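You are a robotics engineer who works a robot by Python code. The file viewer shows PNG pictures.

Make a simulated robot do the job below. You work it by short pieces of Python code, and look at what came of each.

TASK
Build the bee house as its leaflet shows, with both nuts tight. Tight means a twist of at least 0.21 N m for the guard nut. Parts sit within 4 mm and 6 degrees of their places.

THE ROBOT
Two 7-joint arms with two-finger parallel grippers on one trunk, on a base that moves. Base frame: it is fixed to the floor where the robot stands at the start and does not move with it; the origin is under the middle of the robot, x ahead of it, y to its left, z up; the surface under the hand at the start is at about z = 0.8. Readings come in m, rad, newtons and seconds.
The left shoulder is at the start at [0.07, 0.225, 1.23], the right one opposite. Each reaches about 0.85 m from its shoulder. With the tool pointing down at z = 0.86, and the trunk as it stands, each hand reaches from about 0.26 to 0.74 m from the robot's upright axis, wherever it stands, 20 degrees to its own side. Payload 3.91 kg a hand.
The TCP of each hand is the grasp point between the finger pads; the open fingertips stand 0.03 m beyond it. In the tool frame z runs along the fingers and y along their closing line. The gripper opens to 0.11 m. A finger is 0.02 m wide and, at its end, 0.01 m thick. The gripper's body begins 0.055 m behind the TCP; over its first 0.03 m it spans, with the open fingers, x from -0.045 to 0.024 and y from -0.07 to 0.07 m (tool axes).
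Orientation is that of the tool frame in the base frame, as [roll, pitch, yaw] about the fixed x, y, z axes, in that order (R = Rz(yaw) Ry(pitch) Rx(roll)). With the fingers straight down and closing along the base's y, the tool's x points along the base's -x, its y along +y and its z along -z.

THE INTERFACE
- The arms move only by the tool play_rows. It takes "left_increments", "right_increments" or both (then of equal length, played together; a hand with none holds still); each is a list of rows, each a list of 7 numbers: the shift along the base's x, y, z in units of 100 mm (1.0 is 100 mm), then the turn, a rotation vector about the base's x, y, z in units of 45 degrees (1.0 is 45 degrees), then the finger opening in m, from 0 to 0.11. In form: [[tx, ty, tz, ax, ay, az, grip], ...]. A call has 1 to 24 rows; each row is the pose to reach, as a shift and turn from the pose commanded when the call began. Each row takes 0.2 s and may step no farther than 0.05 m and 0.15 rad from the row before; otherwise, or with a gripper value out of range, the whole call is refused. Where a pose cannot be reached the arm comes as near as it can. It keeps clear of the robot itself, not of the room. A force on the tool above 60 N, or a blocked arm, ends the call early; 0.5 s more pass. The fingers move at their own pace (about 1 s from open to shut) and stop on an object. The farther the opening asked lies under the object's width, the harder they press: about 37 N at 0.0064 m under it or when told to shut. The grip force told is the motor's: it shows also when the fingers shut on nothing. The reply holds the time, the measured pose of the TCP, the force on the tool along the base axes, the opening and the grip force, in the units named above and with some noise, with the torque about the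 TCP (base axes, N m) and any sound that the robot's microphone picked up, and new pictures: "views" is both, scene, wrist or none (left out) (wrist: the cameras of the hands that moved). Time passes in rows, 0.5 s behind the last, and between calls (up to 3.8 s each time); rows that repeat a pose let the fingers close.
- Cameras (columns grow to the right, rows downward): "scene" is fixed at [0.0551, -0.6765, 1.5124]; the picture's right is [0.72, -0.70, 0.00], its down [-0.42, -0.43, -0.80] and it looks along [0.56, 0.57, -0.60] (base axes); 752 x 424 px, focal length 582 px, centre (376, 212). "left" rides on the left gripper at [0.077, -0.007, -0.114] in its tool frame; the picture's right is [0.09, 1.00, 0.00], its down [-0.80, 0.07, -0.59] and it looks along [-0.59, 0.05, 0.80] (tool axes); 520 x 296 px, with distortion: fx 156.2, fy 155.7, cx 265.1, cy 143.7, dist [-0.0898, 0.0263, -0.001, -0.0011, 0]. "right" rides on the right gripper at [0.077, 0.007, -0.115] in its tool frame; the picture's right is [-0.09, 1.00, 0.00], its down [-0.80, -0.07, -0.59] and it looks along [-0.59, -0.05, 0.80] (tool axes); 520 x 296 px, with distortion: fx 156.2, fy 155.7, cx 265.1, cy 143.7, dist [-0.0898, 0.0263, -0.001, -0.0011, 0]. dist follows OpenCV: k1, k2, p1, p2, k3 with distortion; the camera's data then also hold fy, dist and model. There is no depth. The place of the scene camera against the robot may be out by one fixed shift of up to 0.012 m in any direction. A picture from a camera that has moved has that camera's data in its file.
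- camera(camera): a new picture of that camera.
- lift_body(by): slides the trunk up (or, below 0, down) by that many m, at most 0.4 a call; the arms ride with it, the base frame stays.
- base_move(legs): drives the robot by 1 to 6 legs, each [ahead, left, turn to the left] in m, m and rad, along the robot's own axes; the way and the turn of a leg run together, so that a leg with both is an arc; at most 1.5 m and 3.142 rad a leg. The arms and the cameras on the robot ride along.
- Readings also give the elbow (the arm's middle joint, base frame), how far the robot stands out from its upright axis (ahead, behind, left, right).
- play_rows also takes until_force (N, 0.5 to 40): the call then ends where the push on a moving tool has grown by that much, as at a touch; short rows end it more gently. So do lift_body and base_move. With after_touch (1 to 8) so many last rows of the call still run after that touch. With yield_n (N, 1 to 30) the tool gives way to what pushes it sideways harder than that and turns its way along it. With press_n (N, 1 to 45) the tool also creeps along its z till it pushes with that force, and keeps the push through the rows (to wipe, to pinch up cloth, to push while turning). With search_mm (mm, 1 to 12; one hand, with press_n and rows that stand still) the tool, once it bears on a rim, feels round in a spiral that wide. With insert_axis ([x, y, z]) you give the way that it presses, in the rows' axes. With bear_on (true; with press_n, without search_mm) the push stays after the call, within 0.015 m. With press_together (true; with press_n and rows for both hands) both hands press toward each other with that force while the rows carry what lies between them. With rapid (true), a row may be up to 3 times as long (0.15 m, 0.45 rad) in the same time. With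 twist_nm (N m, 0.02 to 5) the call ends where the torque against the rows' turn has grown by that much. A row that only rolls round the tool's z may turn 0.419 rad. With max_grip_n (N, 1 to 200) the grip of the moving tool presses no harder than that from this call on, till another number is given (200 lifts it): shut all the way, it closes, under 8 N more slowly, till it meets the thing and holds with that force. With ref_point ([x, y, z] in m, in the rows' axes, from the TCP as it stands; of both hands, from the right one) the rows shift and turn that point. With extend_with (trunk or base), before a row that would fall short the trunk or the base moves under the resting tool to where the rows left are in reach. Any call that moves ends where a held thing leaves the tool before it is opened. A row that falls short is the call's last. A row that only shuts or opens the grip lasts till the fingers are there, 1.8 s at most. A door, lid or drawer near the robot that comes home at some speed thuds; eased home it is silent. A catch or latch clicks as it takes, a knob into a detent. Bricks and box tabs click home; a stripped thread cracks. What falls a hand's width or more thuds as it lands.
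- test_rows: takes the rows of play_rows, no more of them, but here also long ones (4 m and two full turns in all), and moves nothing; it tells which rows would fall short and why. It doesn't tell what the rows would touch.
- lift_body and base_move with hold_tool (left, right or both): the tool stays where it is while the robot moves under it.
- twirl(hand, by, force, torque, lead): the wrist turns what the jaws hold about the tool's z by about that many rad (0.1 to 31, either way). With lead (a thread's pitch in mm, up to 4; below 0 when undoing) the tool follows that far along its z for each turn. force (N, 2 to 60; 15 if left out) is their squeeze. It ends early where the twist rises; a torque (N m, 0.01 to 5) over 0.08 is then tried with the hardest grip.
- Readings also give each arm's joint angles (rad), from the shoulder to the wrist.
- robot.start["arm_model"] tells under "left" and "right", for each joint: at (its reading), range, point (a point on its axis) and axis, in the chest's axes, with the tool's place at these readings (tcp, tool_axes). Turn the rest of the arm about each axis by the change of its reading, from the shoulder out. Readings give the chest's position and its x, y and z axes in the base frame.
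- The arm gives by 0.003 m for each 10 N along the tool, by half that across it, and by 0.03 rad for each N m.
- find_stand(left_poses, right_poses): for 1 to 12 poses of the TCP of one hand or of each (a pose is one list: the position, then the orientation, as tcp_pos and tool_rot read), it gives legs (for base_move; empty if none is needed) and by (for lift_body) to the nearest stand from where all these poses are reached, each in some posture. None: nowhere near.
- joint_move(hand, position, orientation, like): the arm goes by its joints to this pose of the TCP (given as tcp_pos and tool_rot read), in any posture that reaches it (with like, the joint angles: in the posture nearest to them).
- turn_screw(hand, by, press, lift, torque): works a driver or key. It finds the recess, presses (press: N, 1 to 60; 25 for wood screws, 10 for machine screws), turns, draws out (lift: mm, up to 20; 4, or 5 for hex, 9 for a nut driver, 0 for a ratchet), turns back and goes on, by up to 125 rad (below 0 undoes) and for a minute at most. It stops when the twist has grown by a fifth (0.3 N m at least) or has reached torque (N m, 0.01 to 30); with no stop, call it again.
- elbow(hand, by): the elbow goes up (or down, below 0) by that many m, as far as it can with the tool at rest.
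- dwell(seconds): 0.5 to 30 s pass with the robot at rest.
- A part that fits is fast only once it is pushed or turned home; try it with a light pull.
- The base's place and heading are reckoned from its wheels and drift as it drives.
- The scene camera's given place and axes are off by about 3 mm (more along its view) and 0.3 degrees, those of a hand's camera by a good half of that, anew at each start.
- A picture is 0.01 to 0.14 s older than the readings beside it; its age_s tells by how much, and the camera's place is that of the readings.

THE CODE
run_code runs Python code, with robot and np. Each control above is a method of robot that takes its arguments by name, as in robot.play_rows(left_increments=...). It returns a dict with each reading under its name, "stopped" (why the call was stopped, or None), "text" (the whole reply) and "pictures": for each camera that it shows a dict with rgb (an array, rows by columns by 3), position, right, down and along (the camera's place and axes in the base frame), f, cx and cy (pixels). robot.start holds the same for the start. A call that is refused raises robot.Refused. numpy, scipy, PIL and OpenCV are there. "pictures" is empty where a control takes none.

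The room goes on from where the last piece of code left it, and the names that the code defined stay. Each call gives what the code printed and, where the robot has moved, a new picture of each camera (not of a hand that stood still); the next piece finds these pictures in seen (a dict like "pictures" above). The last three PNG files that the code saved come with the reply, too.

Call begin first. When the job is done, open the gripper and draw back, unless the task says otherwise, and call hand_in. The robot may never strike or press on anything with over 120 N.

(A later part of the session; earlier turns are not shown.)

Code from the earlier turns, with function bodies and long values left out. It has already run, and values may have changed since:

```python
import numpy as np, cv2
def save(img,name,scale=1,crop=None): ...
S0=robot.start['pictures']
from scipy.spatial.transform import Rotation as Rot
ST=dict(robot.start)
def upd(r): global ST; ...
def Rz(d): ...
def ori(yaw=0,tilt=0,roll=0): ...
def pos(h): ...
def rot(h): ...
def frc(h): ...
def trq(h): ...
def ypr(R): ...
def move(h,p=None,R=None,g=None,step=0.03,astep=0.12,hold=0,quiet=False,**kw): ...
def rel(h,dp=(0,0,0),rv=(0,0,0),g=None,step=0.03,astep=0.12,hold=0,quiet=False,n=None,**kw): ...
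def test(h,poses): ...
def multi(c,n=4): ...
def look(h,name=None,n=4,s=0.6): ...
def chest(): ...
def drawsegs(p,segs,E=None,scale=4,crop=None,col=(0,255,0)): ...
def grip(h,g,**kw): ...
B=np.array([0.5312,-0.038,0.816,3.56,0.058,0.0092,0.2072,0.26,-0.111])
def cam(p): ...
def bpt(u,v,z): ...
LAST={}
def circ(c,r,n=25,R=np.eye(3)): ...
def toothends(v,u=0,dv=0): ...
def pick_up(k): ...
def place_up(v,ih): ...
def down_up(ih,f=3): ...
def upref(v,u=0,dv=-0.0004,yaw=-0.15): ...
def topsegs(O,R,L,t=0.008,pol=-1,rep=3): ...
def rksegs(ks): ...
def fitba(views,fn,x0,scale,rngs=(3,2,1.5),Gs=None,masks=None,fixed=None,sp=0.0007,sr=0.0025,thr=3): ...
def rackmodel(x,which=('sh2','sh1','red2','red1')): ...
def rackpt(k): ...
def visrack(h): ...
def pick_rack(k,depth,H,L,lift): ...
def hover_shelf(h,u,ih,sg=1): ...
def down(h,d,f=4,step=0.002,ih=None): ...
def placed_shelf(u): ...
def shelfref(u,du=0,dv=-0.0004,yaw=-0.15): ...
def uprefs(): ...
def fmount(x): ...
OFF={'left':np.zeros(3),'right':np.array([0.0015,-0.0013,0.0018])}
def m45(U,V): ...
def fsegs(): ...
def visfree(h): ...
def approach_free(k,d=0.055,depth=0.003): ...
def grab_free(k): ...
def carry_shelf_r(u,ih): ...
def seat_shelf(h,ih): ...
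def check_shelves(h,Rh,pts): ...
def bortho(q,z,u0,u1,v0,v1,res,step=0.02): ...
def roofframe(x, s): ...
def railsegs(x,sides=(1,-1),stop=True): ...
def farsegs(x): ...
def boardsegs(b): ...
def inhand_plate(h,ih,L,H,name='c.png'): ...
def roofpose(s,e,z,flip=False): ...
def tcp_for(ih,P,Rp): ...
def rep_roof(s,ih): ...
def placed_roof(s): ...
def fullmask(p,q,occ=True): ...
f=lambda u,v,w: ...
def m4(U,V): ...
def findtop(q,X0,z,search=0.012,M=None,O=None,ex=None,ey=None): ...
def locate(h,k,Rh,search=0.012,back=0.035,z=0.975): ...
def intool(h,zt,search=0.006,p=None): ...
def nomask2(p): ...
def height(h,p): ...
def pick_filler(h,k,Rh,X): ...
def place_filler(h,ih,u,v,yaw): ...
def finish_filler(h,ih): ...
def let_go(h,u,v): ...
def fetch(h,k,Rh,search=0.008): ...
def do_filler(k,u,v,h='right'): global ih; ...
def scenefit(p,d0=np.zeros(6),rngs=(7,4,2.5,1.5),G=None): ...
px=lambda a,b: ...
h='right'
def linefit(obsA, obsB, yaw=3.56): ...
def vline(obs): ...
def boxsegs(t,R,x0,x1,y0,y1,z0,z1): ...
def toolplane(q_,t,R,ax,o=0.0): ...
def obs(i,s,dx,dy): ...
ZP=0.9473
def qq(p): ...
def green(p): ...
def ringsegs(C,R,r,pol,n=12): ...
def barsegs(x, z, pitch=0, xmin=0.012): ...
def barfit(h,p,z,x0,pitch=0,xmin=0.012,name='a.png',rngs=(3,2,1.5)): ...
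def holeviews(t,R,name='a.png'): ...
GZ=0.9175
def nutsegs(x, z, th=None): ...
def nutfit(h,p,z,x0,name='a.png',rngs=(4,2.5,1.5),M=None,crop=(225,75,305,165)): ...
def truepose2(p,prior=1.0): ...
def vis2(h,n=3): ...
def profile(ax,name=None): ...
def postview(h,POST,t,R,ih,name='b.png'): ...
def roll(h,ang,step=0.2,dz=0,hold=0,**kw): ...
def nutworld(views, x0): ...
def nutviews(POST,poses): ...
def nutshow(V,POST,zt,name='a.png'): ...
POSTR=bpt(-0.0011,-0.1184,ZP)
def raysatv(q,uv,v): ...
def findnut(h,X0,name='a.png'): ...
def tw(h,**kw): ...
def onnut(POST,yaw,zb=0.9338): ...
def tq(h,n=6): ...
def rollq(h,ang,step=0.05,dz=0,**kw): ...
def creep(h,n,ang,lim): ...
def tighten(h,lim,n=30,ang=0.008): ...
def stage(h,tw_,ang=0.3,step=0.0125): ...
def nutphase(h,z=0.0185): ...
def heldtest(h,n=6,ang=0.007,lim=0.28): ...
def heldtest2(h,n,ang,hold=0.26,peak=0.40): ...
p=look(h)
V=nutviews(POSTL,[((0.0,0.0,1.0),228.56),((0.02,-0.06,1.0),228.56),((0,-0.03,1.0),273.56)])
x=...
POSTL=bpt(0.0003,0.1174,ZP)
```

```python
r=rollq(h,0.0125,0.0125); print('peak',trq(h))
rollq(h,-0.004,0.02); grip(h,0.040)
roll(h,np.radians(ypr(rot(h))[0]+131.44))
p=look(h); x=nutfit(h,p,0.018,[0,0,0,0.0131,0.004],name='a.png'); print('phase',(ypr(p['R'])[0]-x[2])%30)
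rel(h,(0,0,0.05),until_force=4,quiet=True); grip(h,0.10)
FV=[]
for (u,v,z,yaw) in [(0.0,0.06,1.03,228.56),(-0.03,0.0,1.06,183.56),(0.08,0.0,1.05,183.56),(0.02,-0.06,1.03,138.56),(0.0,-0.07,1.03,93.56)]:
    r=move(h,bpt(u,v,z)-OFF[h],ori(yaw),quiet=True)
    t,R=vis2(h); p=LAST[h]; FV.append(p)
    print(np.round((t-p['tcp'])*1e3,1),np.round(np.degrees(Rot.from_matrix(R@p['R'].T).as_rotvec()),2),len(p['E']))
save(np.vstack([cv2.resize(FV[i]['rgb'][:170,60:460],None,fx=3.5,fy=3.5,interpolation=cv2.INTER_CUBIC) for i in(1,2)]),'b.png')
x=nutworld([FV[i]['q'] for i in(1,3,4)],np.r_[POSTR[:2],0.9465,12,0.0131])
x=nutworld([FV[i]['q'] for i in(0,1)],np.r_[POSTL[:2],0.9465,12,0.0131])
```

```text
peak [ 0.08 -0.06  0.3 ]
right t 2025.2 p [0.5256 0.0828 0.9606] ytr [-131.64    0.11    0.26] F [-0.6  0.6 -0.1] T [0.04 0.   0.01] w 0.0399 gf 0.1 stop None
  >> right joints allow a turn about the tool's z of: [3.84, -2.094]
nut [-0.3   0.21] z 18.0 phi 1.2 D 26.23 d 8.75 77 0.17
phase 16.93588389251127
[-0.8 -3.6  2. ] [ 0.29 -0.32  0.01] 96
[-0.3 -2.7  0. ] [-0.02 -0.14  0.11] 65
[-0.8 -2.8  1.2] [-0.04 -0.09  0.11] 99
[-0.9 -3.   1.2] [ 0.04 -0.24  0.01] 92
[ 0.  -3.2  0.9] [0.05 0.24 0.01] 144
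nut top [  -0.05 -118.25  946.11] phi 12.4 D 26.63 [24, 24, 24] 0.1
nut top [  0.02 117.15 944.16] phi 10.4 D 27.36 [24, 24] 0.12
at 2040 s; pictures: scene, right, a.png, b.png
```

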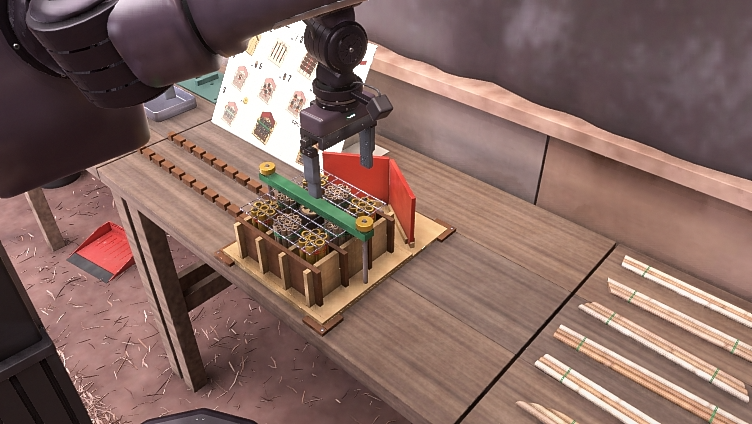

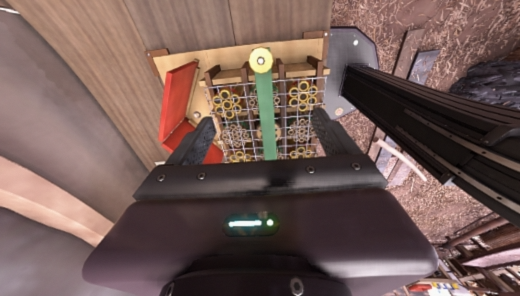

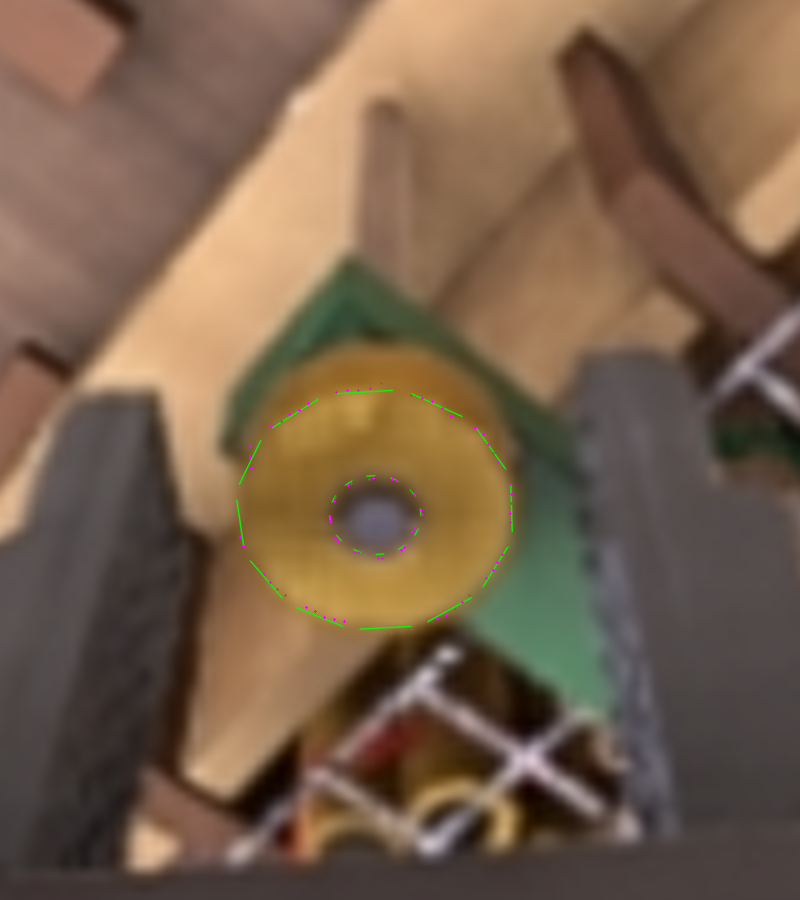

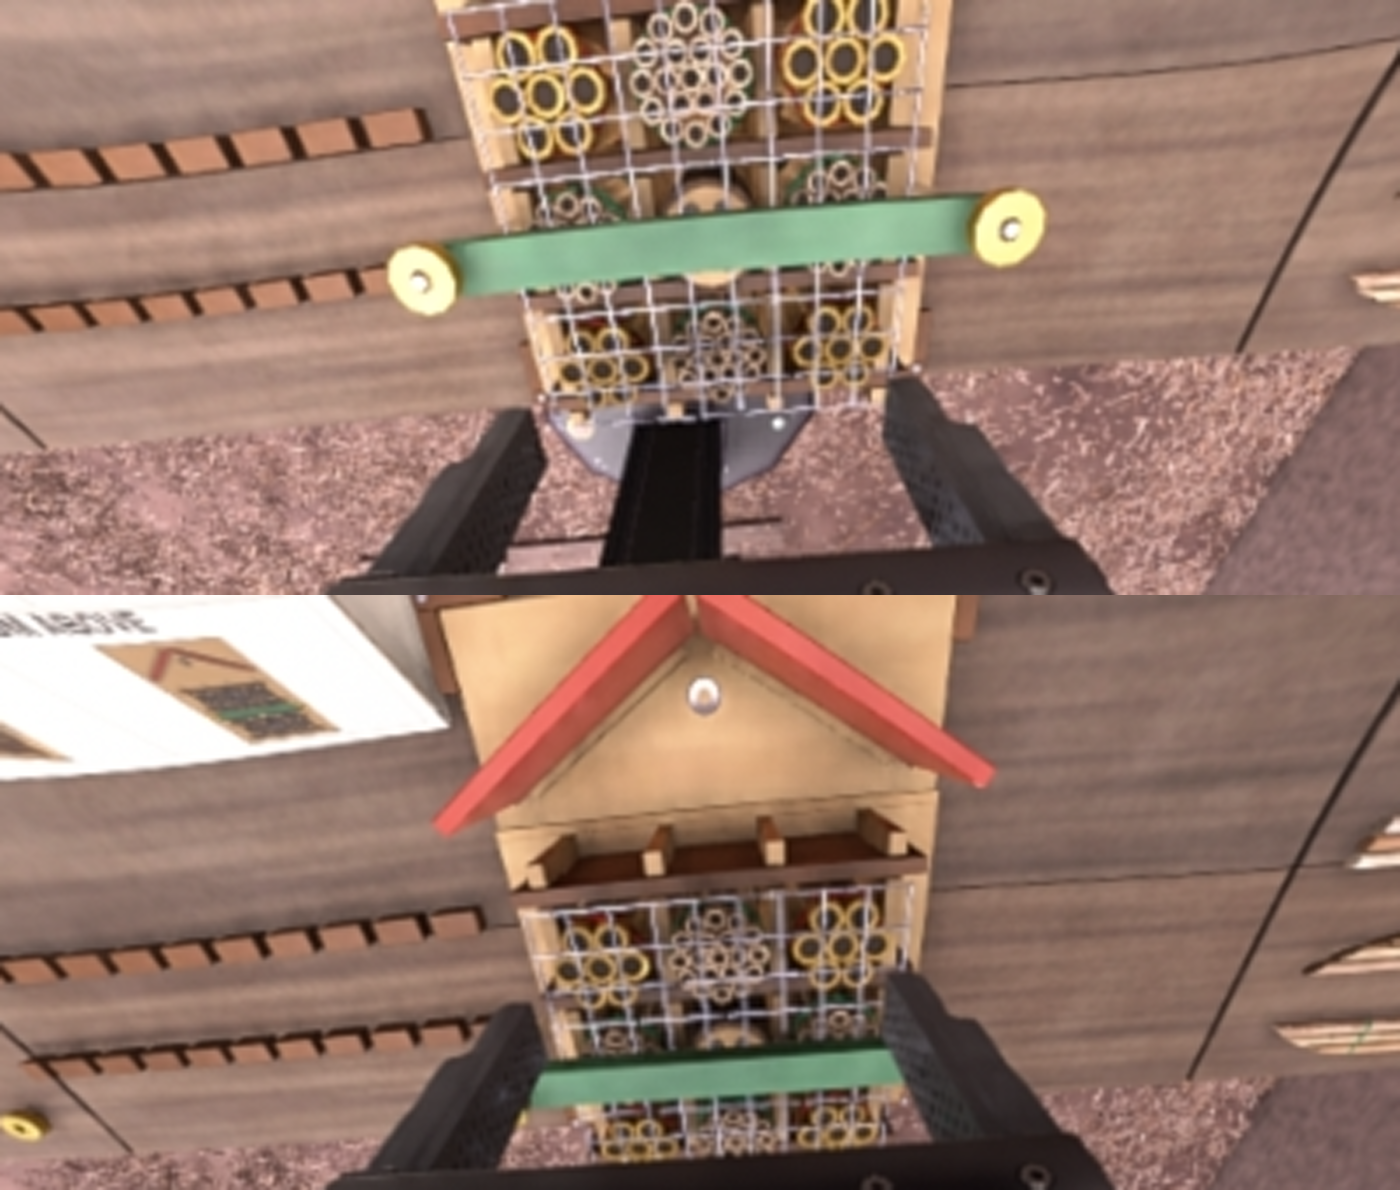

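```python
move(h,(0.54,-0.25,1.08),ori(140),g=0.11,quiet=True)
r=robot.base_move(legs=[[-0.14,0.0,0]]); upd(r); print(r['stopped'],pos('left'),pos(h),ST['left_grip_width'],ST['right_grip_width'])
sc=multi('scene',6); sc['cam']='scene'; qs=cam(sc)
M_=[]
for u in(0.058,0,-0.058):
    for v in(0.058,0,-0.058): M_.append(circ(bpt(u,v,0.915),0.022))
for P_ in(POSTR,POSTL): M_.append(circ(np.r_[P_[:2],0.9465],0.0133))
S=[(m[i],m[i+1],0,0) for m in M_ for i in range(len(m)-1)]+topsegs(bpt(0,0,GZ+0.014),Rz(B[3]+90),0.258,0.022)
save(sc['rgb'],'a.png',6,(215,135,465,340))
save(drawsegs(qs,S,None,6,(215,135,465,340)),'b.png')
save(np.vstack([cv2.resize(x_,None,fx=1.6,fy=1.6) for x_ in(S0['scene']['rgb'],sc['rgb'])]),'c.png')
```

```text
None [0.3603 0.4056 1.0239] [ 0.3974 -0.2513  1.0779] 0.1101 0.11
at 2044 s; pictures: scene, right, left, a.png, b.png, c.png
```

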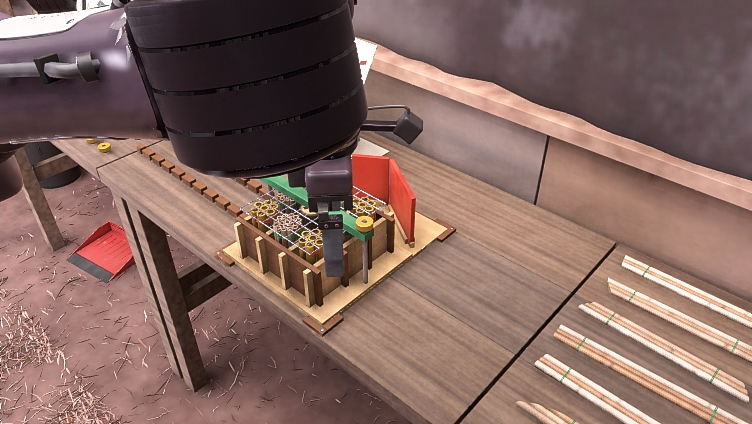

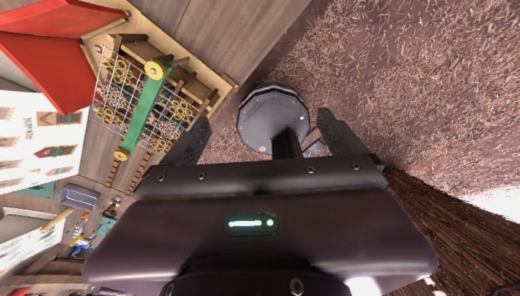

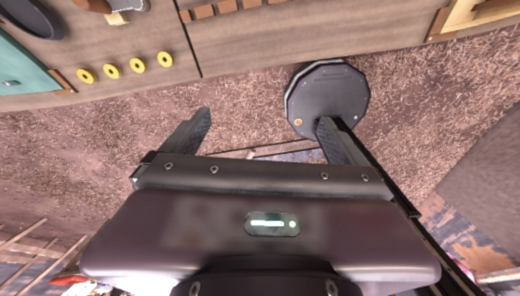

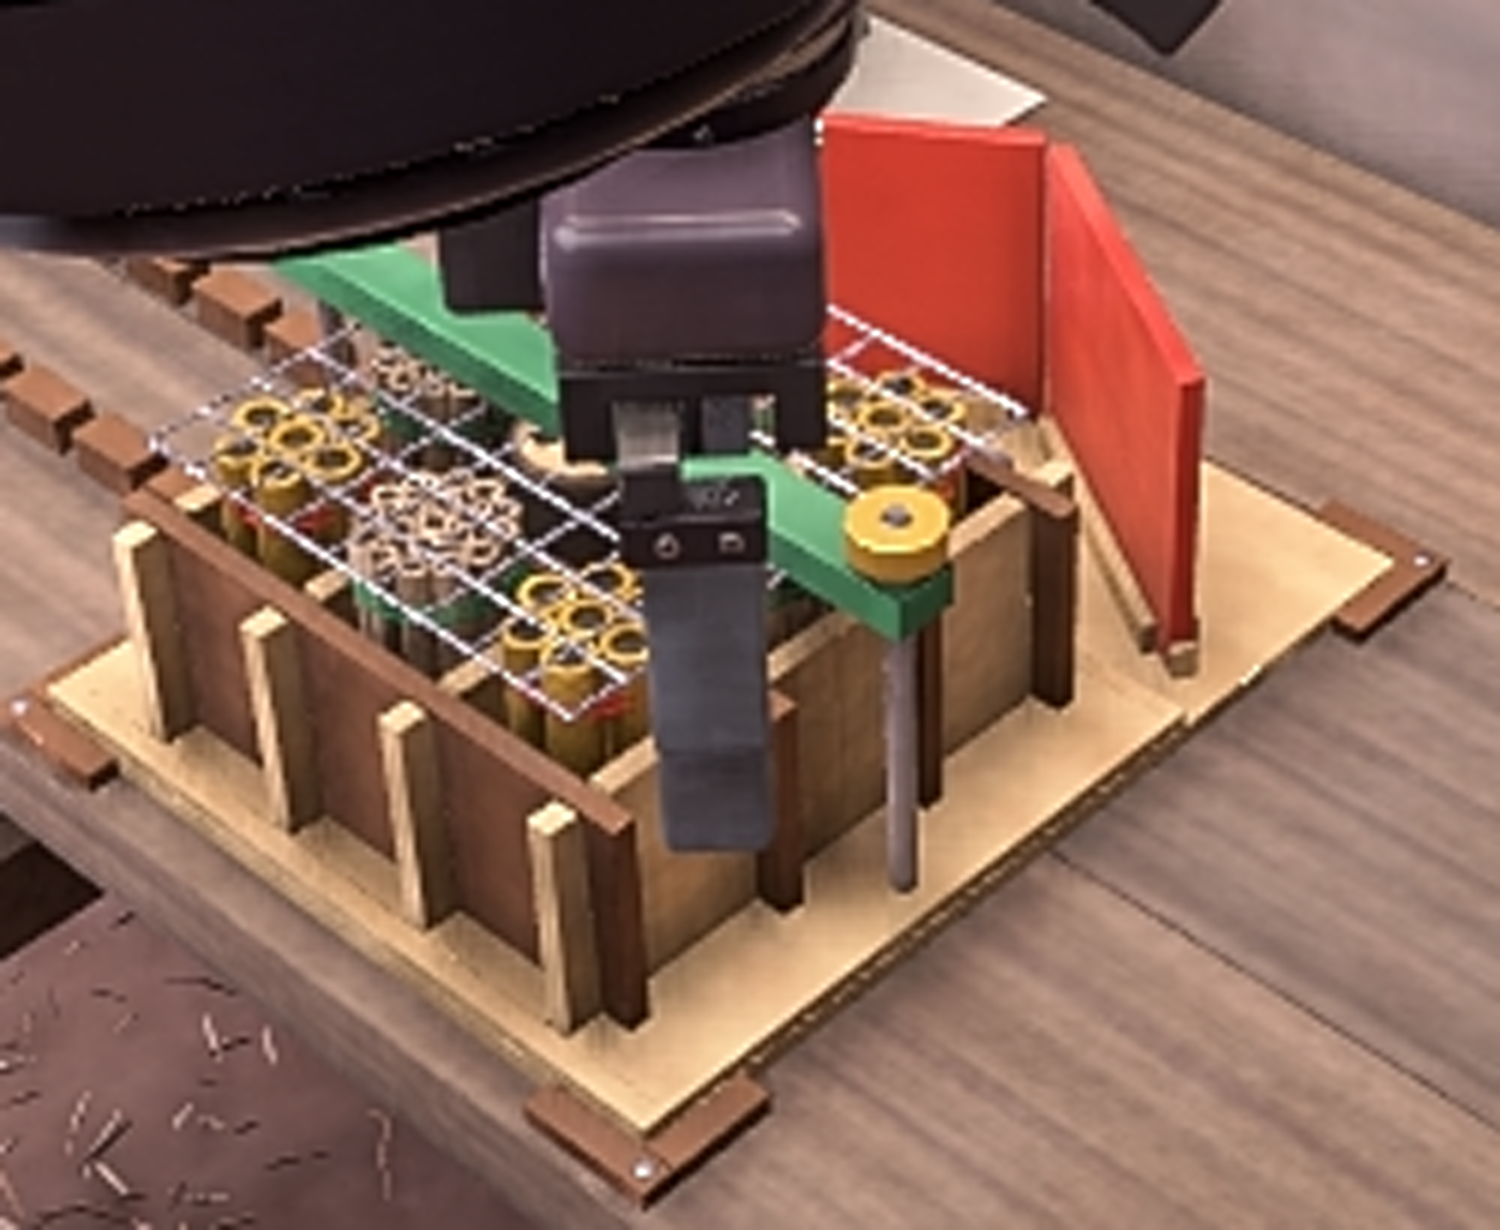

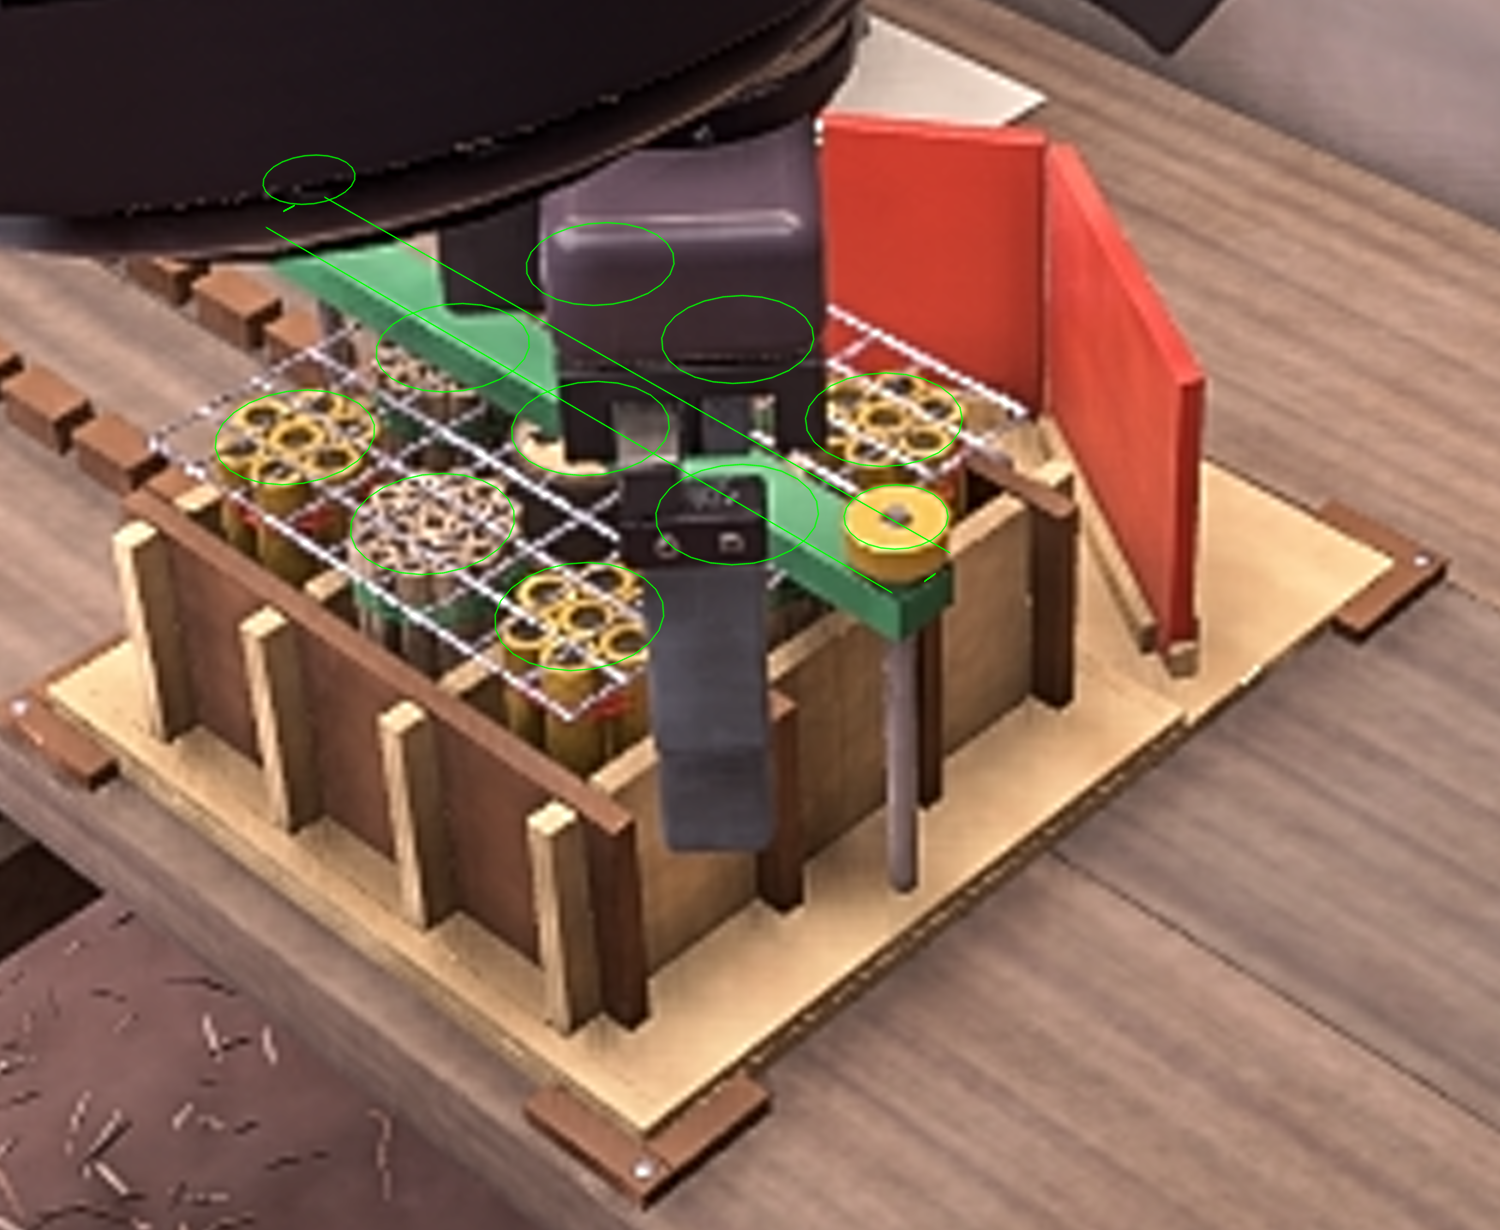

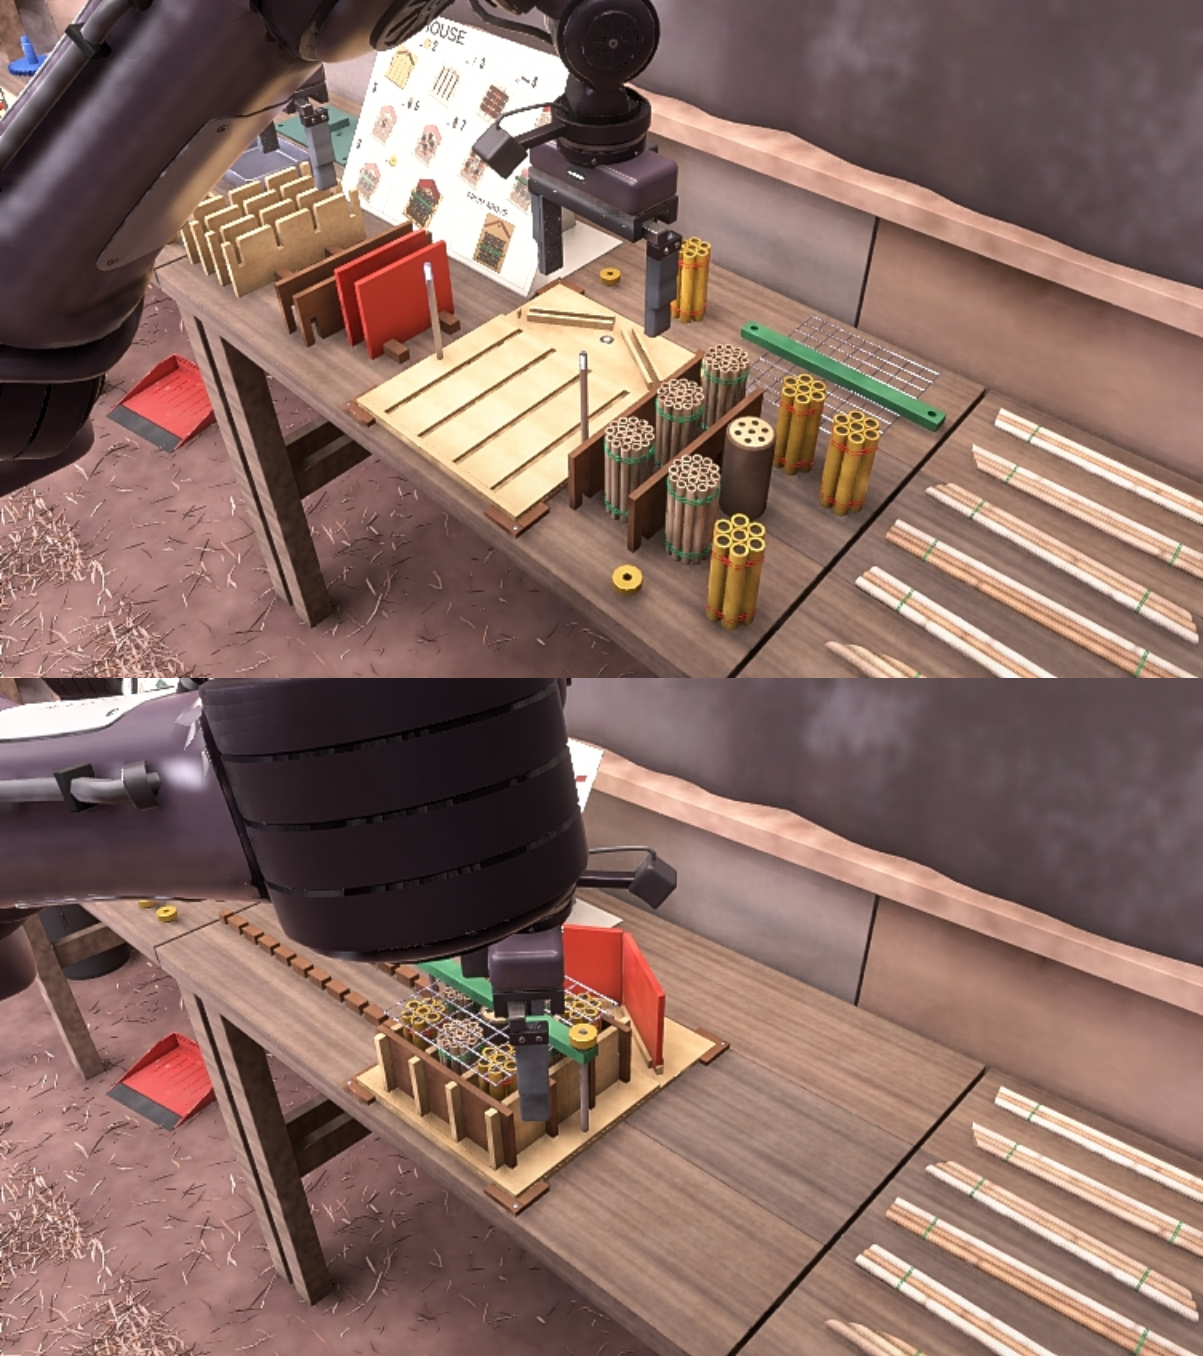

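```python
P=(0.35,0.06,1.08); r=test(h,[(P,ori(170))])
if 'every row' in r['text']: move(h,P,ori(170),g=0.11)
sc=multi('scene',6); sc['cam']='scene'; qs=cam(sc)
save(sc['rgb'],'a.png',6,(215,135,465,340))
save(drawsegs(qs,S,None,6,(215,135,465,340)),'b.png')
print(ST['left_grip_width'],ST['right_grip_width'],frc('left'),frc(h))
```

```text
every row is in reach
right t 2046.2 p [0.3505 0.0603 1.0811] ytr [169.97  -0.06   0.03] F [0.5 0.1 0.4] T [ 0.    0.   -0.02] w 0.11 gf 0.1 stop None
  >> right joints allow a turn about the tool's z of: [2.618, -3.84]
0.1101 0.11 [0.4 0.3 0.2] [0.5 0.1 0.4]
at 2046 s; pictures: scene, right, a.png, b.png
```

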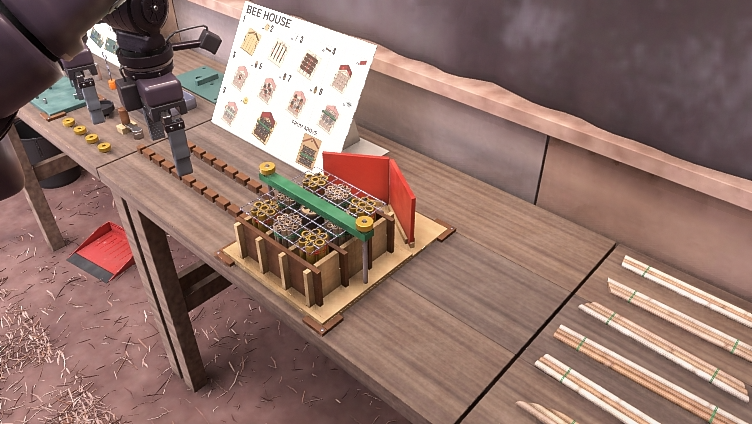

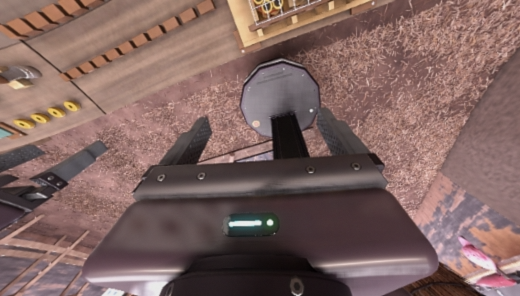

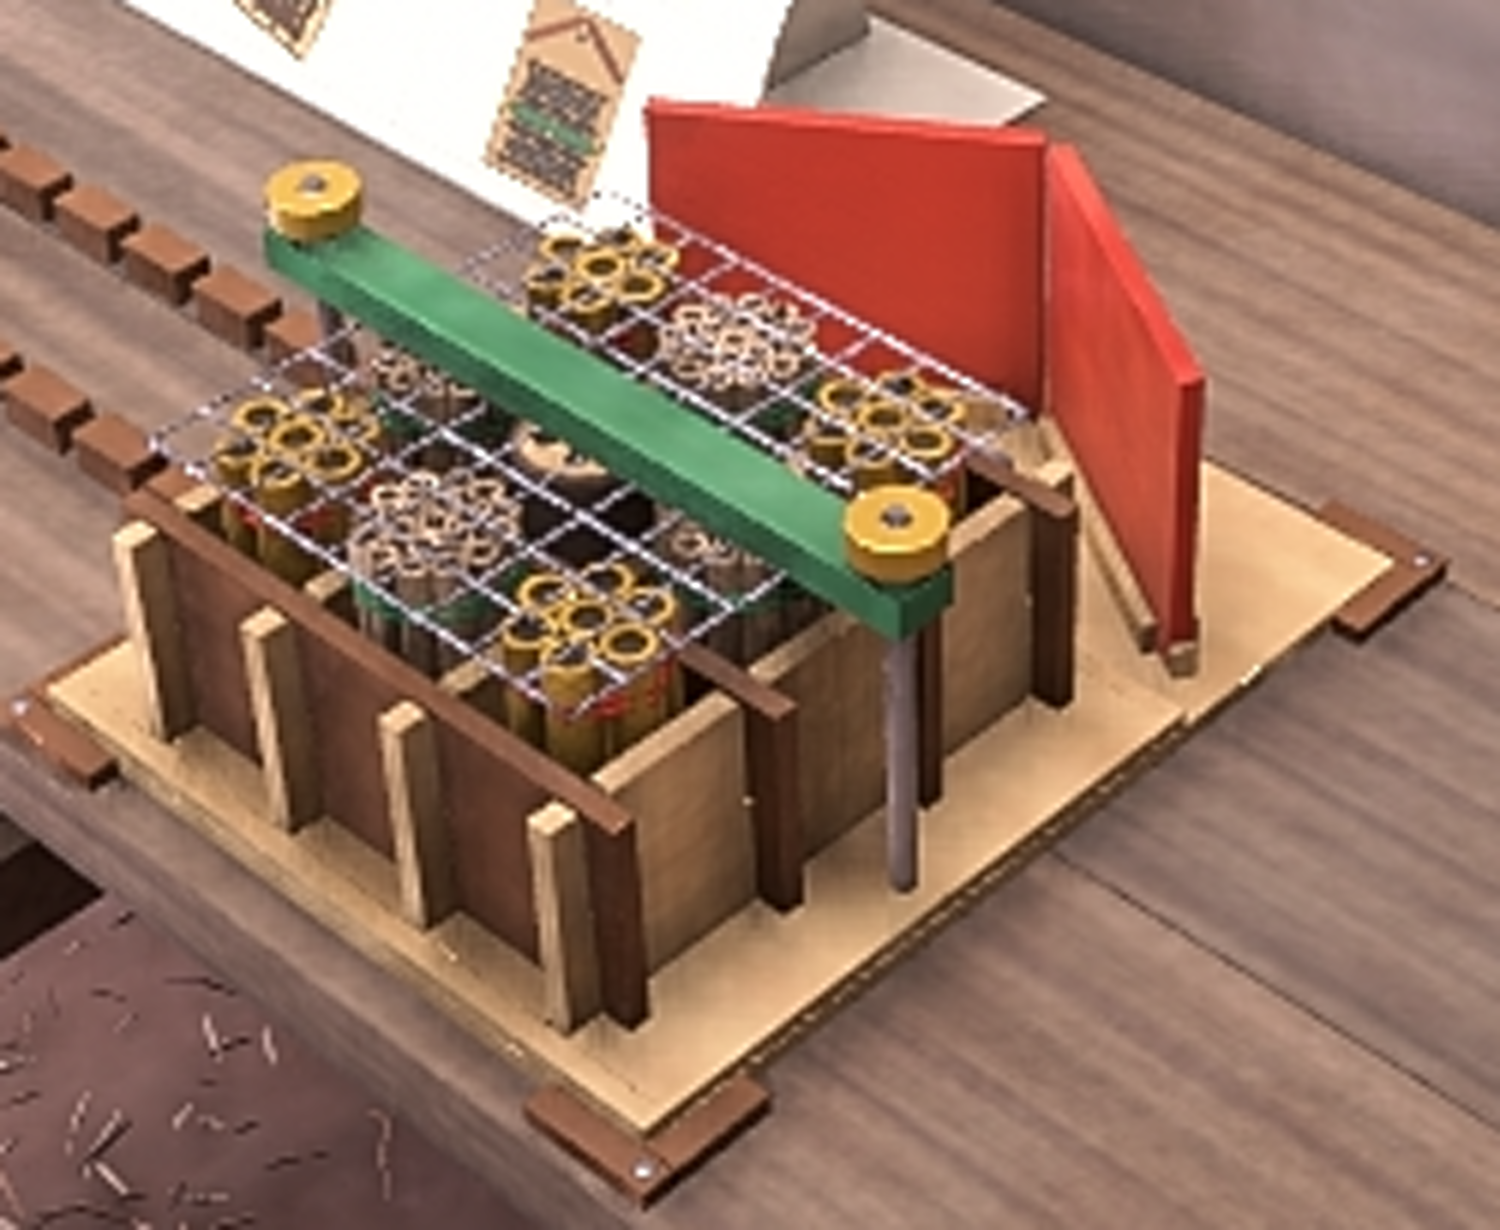

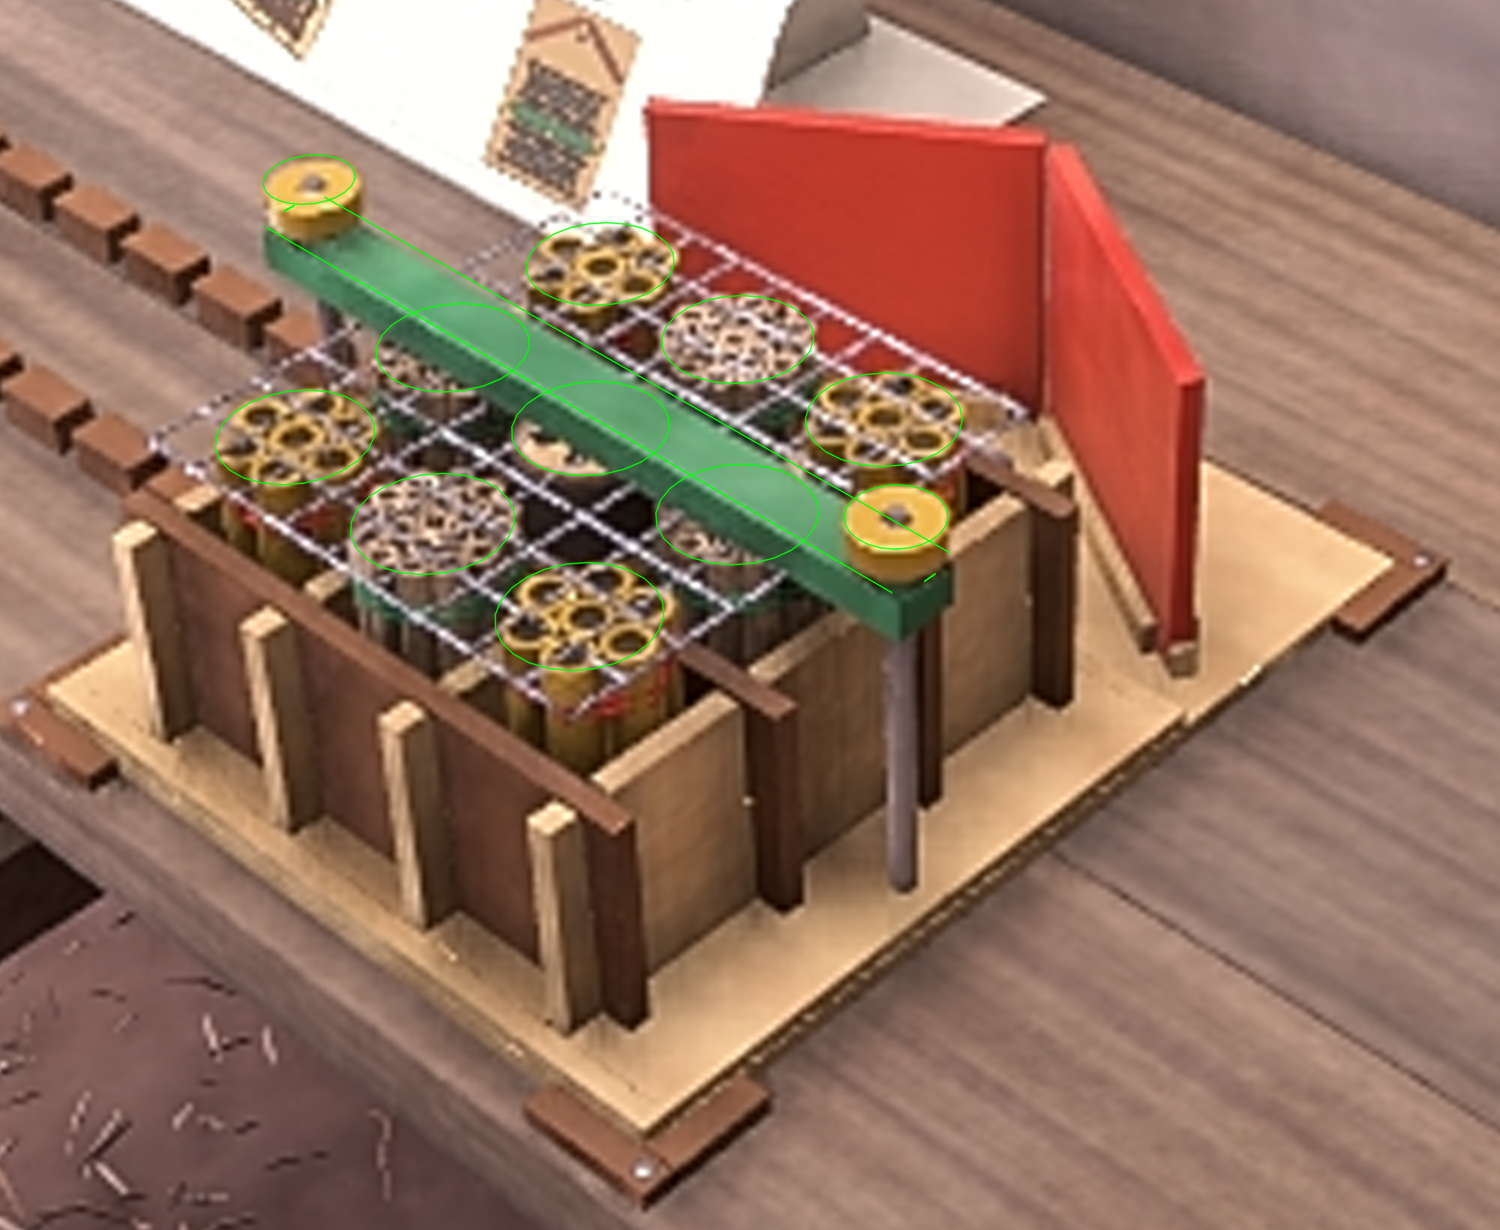

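Request:
hand_in()

```text
Handed in.
```

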